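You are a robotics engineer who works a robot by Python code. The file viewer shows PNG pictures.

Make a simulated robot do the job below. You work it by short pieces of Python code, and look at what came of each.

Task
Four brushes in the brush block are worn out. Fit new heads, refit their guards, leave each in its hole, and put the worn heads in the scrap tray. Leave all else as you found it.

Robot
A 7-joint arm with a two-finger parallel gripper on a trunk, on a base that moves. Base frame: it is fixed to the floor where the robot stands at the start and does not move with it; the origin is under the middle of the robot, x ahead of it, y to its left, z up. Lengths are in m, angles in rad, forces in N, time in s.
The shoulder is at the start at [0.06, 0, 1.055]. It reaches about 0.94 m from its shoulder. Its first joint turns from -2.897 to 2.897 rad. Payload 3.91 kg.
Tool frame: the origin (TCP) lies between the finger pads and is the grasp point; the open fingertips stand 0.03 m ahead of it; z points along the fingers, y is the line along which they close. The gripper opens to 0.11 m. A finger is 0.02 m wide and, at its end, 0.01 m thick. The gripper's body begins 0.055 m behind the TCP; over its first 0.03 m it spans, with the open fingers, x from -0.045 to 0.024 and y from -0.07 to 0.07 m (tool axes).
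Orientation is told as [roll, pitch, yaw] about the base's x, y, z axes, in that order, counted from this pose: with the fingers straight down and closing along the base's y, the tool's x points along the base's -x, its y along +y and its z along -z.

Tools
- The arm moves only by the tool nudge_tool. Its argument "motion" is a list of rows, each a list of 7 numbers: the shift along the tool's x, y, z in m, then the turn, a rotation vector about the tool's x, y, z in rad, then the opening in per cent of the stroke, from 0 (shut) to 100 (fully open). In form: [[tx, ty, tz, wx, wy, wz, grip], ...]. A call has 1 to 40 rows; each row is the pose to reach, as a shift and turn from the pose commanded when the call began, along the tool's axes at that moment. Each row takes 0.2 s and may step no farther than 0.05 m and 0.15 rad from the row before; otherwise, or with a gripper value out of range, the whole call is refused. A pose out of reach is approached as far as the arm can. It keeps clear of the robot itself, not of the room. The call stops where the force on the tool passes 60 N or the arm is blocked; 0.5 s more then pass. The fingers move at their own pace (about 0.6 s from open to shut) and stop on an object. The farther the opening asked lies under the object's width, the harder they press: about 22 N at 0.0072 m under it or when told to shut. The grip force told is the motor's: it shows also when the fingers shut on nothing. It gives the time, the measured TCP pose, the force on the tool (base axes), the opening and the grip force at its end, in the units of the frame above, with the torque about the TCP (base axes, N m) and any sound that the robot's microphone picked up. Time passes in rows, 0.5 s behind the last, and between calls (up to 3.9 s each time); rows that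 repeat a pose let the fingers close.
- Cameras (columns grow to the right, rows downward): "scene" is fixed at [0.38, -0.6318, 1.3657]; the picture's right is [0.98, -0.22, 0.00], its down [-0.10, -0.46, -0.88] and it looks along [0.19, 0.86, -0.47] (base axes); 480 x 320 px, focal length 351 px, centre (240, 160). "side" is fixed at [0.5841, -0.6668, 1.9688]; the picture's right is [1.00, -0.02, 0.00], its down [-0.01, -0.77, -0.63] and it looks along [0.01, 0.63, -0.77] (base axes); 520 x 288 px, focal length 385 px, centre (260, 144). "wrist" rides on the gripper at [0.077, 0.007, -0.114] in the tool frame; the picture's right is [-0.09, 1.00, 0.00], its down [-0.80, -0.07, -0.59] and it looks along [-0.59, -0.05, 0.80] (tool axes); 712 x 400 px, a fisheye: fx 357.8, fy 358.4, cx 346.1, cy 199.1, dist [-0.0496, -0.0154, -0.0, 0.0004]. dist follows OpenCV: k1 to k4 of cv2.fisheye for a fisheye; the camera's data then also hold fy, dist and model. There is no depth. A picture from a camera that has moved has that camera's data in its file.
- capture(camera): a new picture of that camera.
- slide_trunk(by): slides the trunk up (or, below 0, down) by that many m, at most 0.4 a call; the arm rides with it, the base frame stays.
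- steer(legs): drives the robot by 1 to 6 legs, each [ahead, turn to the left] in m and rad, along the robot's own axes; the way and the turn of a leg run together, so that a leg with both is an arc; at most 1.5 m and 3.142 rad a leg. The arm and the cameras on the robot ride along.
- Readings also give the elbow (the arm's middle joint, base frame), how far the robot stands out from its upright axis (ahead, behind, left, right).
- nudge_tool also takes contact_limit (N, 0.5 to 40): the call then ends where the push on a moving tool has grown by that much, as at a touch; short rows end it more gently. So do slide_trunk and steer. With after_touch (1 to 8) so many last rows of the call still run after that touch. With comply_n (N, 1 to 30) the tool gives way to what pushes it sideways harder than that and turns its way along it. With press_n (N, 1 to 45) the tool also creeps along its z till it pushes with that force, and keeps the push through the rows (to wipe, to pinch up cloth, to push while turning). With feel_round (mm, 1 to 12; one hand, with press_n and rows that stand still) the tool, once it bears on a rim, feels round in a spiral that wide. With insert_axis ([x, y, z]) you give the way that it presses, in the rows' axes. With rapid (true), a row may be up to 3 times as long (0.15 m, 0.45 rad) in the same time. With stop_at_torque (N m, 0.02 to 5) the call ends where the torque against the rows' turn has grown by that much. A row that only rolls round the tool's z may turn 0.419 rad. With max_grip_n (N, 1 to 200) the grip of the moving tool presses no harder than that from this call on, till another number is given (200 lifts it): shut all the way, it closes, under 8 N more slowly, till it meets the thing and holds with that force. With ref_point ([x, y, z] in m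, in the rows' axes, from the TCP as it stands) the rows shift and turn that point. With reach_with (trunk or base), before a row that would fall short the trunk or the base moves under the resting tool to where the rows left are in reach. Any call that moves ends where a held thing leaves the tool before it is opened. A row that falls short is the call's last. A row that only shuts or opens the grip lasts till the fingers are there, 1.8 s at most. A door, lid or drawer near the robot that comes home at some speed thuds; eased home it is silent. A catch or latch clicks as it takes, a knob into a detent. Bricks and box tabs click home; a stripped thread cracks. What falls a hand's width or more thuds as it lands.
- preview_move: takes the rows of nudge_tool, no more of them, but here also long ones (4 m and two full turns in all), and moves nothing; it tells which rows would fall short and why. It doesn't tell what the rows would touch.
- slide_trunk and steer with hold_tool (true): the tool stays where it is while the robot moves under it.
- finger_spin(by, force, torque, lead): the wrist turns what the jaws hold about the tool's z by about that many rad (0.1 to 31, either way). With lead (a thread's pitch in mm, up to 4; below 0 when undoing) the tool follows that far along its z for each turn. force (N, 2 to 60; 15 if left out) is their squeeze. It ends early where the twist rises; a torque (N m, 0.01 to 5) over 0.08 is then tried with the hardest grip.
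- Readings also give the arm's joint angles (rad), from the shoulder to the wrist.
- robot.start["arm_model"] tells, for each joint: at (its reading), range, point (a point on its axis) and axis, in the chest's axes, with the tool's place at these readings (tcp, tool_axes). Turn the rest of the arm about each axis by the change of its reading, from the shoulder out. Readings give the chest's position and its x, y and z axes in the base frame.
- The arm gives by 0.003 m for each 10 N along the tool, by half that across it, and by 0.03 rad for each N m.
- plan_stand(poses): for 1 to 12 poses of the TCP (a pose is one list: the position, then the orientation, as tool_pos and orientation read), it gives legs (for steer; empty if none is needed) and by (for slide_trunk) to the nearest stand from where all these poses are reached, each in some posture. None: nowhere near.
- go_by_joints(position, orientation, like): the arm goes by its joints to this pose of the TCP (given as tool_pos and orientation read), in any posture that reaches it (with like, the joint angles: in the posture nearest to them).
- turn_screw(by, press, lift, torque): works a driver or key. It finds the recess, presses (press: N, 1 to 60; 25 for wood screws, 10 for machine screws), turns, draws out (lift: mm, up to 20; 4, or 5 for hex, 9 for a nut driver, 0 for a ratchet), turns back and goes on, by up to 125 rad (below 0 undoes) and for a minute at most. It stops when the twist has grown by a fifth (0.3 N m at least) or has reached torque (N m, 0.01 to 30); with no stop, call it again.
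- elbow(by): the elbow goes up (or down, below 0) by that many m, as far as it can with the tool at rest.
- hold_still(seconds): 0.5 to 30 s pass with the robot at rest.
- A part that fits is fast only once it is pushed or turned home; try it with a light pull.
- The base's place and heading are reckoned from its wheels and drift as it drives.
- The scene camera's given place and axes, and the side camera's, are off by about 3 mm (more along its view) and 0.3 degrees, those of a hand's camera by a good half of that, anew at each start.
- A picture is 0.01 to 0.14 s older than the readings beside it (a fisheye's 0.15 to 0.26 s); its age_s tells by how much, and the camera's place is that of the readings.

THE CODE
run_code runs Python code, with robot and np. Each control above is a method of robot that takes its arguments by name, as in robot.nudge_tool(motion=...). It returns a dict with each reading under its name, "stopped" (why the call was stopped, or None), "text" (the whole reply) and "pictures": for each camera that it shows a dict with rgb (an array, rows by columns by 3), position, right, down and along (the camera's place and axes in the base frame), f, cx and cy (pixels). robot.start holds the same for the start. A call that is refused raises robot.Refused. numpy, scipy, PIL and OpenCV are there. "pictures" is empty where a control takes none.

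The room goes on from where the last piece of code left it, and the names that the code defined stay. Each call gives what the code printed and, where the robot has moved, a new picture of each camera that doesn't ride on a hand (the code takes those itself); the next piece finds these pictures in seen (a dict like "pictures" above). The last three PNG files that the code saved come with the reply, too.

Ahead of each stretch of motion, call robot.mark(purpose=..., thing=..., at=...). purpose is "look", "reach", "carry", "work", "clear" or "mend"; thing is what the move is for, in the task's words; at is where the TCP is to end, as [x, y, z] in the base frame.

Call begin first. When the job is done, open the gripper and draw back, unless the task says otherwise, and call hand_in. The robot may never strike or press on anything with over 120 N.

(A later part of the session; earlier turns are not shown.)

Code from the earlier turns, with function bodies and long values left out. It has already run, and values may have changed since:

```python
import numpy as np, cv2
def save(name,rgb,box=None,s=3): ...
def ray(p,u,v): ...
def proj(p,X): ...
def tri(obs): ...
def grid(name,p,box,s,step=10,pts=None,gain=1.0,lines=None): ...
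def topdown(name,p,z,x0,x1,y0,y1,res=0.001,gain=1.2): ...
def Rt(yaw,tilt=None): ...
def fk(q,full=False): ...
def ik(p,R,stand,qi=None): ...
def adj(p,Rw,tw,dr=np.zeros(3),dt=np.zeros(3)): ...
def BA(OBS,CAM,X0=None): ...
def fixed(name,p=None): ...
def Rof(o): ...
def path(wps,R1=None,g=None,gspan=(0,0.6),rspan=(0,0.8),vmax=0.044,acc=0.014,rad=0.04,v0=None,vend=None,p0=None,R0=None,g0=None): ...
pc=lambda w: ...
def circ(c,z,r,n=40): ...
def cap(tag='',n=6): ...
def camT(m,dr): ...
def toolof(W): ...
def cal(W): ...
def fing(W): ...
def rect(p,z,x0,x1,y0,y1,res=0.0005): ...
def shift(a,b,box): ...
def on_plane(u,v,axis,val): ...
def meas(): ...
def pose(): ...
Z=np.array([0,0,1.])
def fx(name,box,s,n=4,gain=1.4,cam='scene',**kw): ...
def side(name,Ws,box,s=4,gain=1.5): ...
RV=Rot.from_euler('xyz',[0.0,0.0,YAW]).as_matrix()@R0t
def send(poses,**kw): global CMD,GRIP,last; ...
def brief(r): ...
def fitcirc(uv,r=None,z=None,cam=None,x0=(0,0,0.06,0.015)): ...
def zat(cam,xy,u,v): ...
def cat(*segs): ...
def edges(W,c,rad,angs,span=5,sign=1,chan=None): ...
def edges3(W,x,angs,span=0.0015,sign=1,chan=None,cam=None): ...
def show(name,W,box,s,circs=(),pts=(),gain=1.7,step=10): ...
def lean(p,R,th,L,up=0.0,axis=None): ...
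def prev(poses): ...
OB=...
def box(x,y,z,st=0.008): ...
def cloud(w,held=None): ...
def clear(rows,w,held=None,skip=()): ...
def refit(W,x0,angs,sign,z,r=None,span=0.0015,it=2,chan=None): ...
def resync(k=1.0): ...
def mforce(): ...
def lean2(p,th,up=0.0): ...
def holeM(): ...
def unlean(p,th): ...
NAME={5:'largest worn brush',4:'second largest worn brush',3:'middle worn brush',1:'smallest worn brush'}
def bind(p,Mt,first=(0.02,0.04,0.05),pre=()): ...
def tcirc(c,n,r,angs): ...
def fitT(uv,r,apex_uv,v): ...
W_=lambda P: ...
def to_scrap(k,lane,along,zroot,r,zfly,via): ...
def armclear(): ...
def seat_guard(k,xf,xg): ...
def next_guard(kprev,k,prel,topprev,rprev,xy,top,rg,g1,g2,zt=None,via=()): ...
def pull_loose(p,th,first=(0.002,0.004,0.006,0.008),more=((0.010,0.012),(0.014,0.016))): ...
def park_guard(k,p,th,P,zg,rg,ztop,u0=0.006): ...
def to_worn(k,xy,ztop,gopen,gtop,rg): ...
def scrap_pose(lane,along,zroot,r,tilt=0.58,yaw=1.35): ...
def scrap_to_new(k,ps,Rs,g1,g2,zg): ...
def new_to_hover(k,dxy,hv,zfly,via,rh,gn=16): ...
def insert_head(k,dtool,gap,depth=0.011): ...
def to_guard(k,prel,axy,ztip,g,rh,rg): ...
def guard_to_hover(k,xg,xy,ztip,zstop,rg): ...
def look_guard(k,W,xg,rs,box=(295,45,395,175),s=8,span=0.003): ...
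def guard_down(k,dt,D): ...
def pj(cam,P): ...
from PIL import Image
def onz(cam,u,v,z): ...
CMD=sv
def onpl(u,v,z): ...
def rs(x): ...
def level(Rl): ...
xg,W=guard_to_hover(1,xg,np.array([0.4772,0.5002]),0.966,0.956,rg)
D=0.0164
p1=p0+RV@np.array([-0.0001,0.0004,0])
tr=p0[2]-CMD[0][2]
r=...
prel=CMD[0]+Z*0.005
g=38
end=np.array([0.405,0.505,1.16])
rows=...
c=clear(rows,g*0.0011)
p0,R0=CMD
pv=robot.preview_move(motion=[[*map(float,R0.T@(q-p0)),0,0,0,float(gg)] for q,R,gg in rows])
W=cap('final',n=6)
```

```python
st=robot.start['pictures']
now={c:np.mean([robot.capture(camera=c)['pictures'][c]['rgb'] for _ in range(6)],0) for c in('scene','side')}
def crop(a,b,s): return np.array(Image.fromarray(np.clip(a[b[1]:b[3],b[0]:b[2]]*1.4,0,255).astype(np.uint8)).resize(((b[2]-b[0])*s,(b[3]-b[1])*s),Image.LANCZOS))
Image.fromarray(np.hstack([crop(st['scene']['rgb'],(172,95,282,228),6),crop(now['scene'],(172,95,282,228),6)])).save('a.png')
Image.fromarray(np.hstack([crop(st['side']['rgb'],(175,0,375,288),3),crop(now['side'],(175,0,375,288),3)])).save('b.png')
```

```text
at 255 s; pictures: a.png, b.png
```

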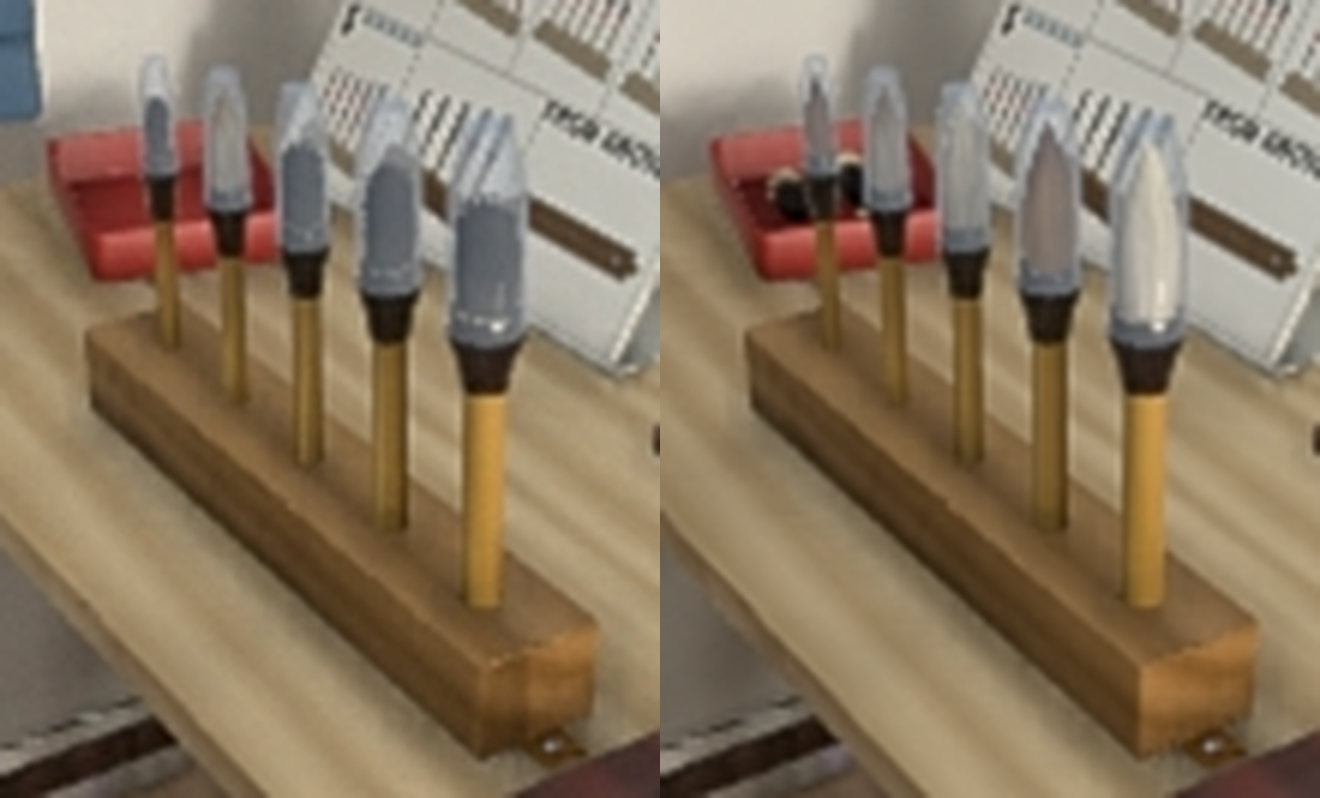

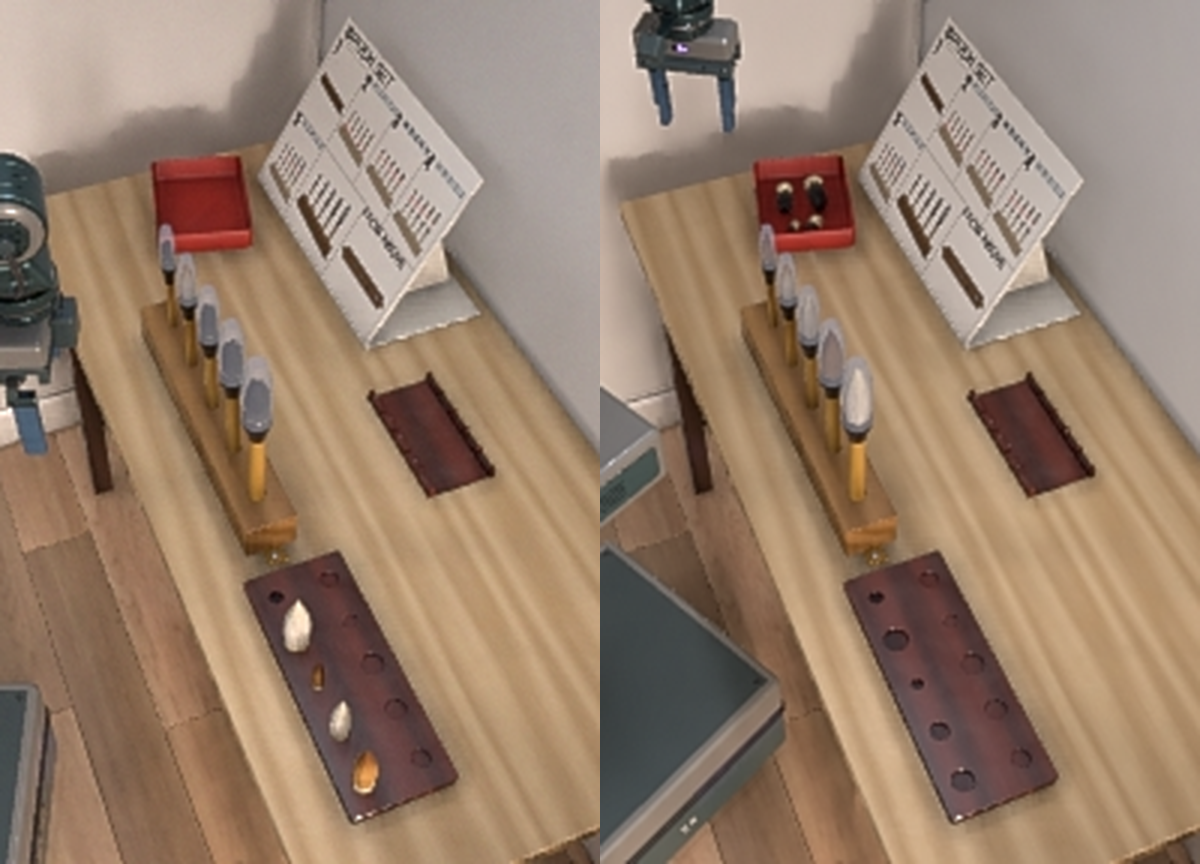

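Request:
hand_in()

```text
Handed in.
```

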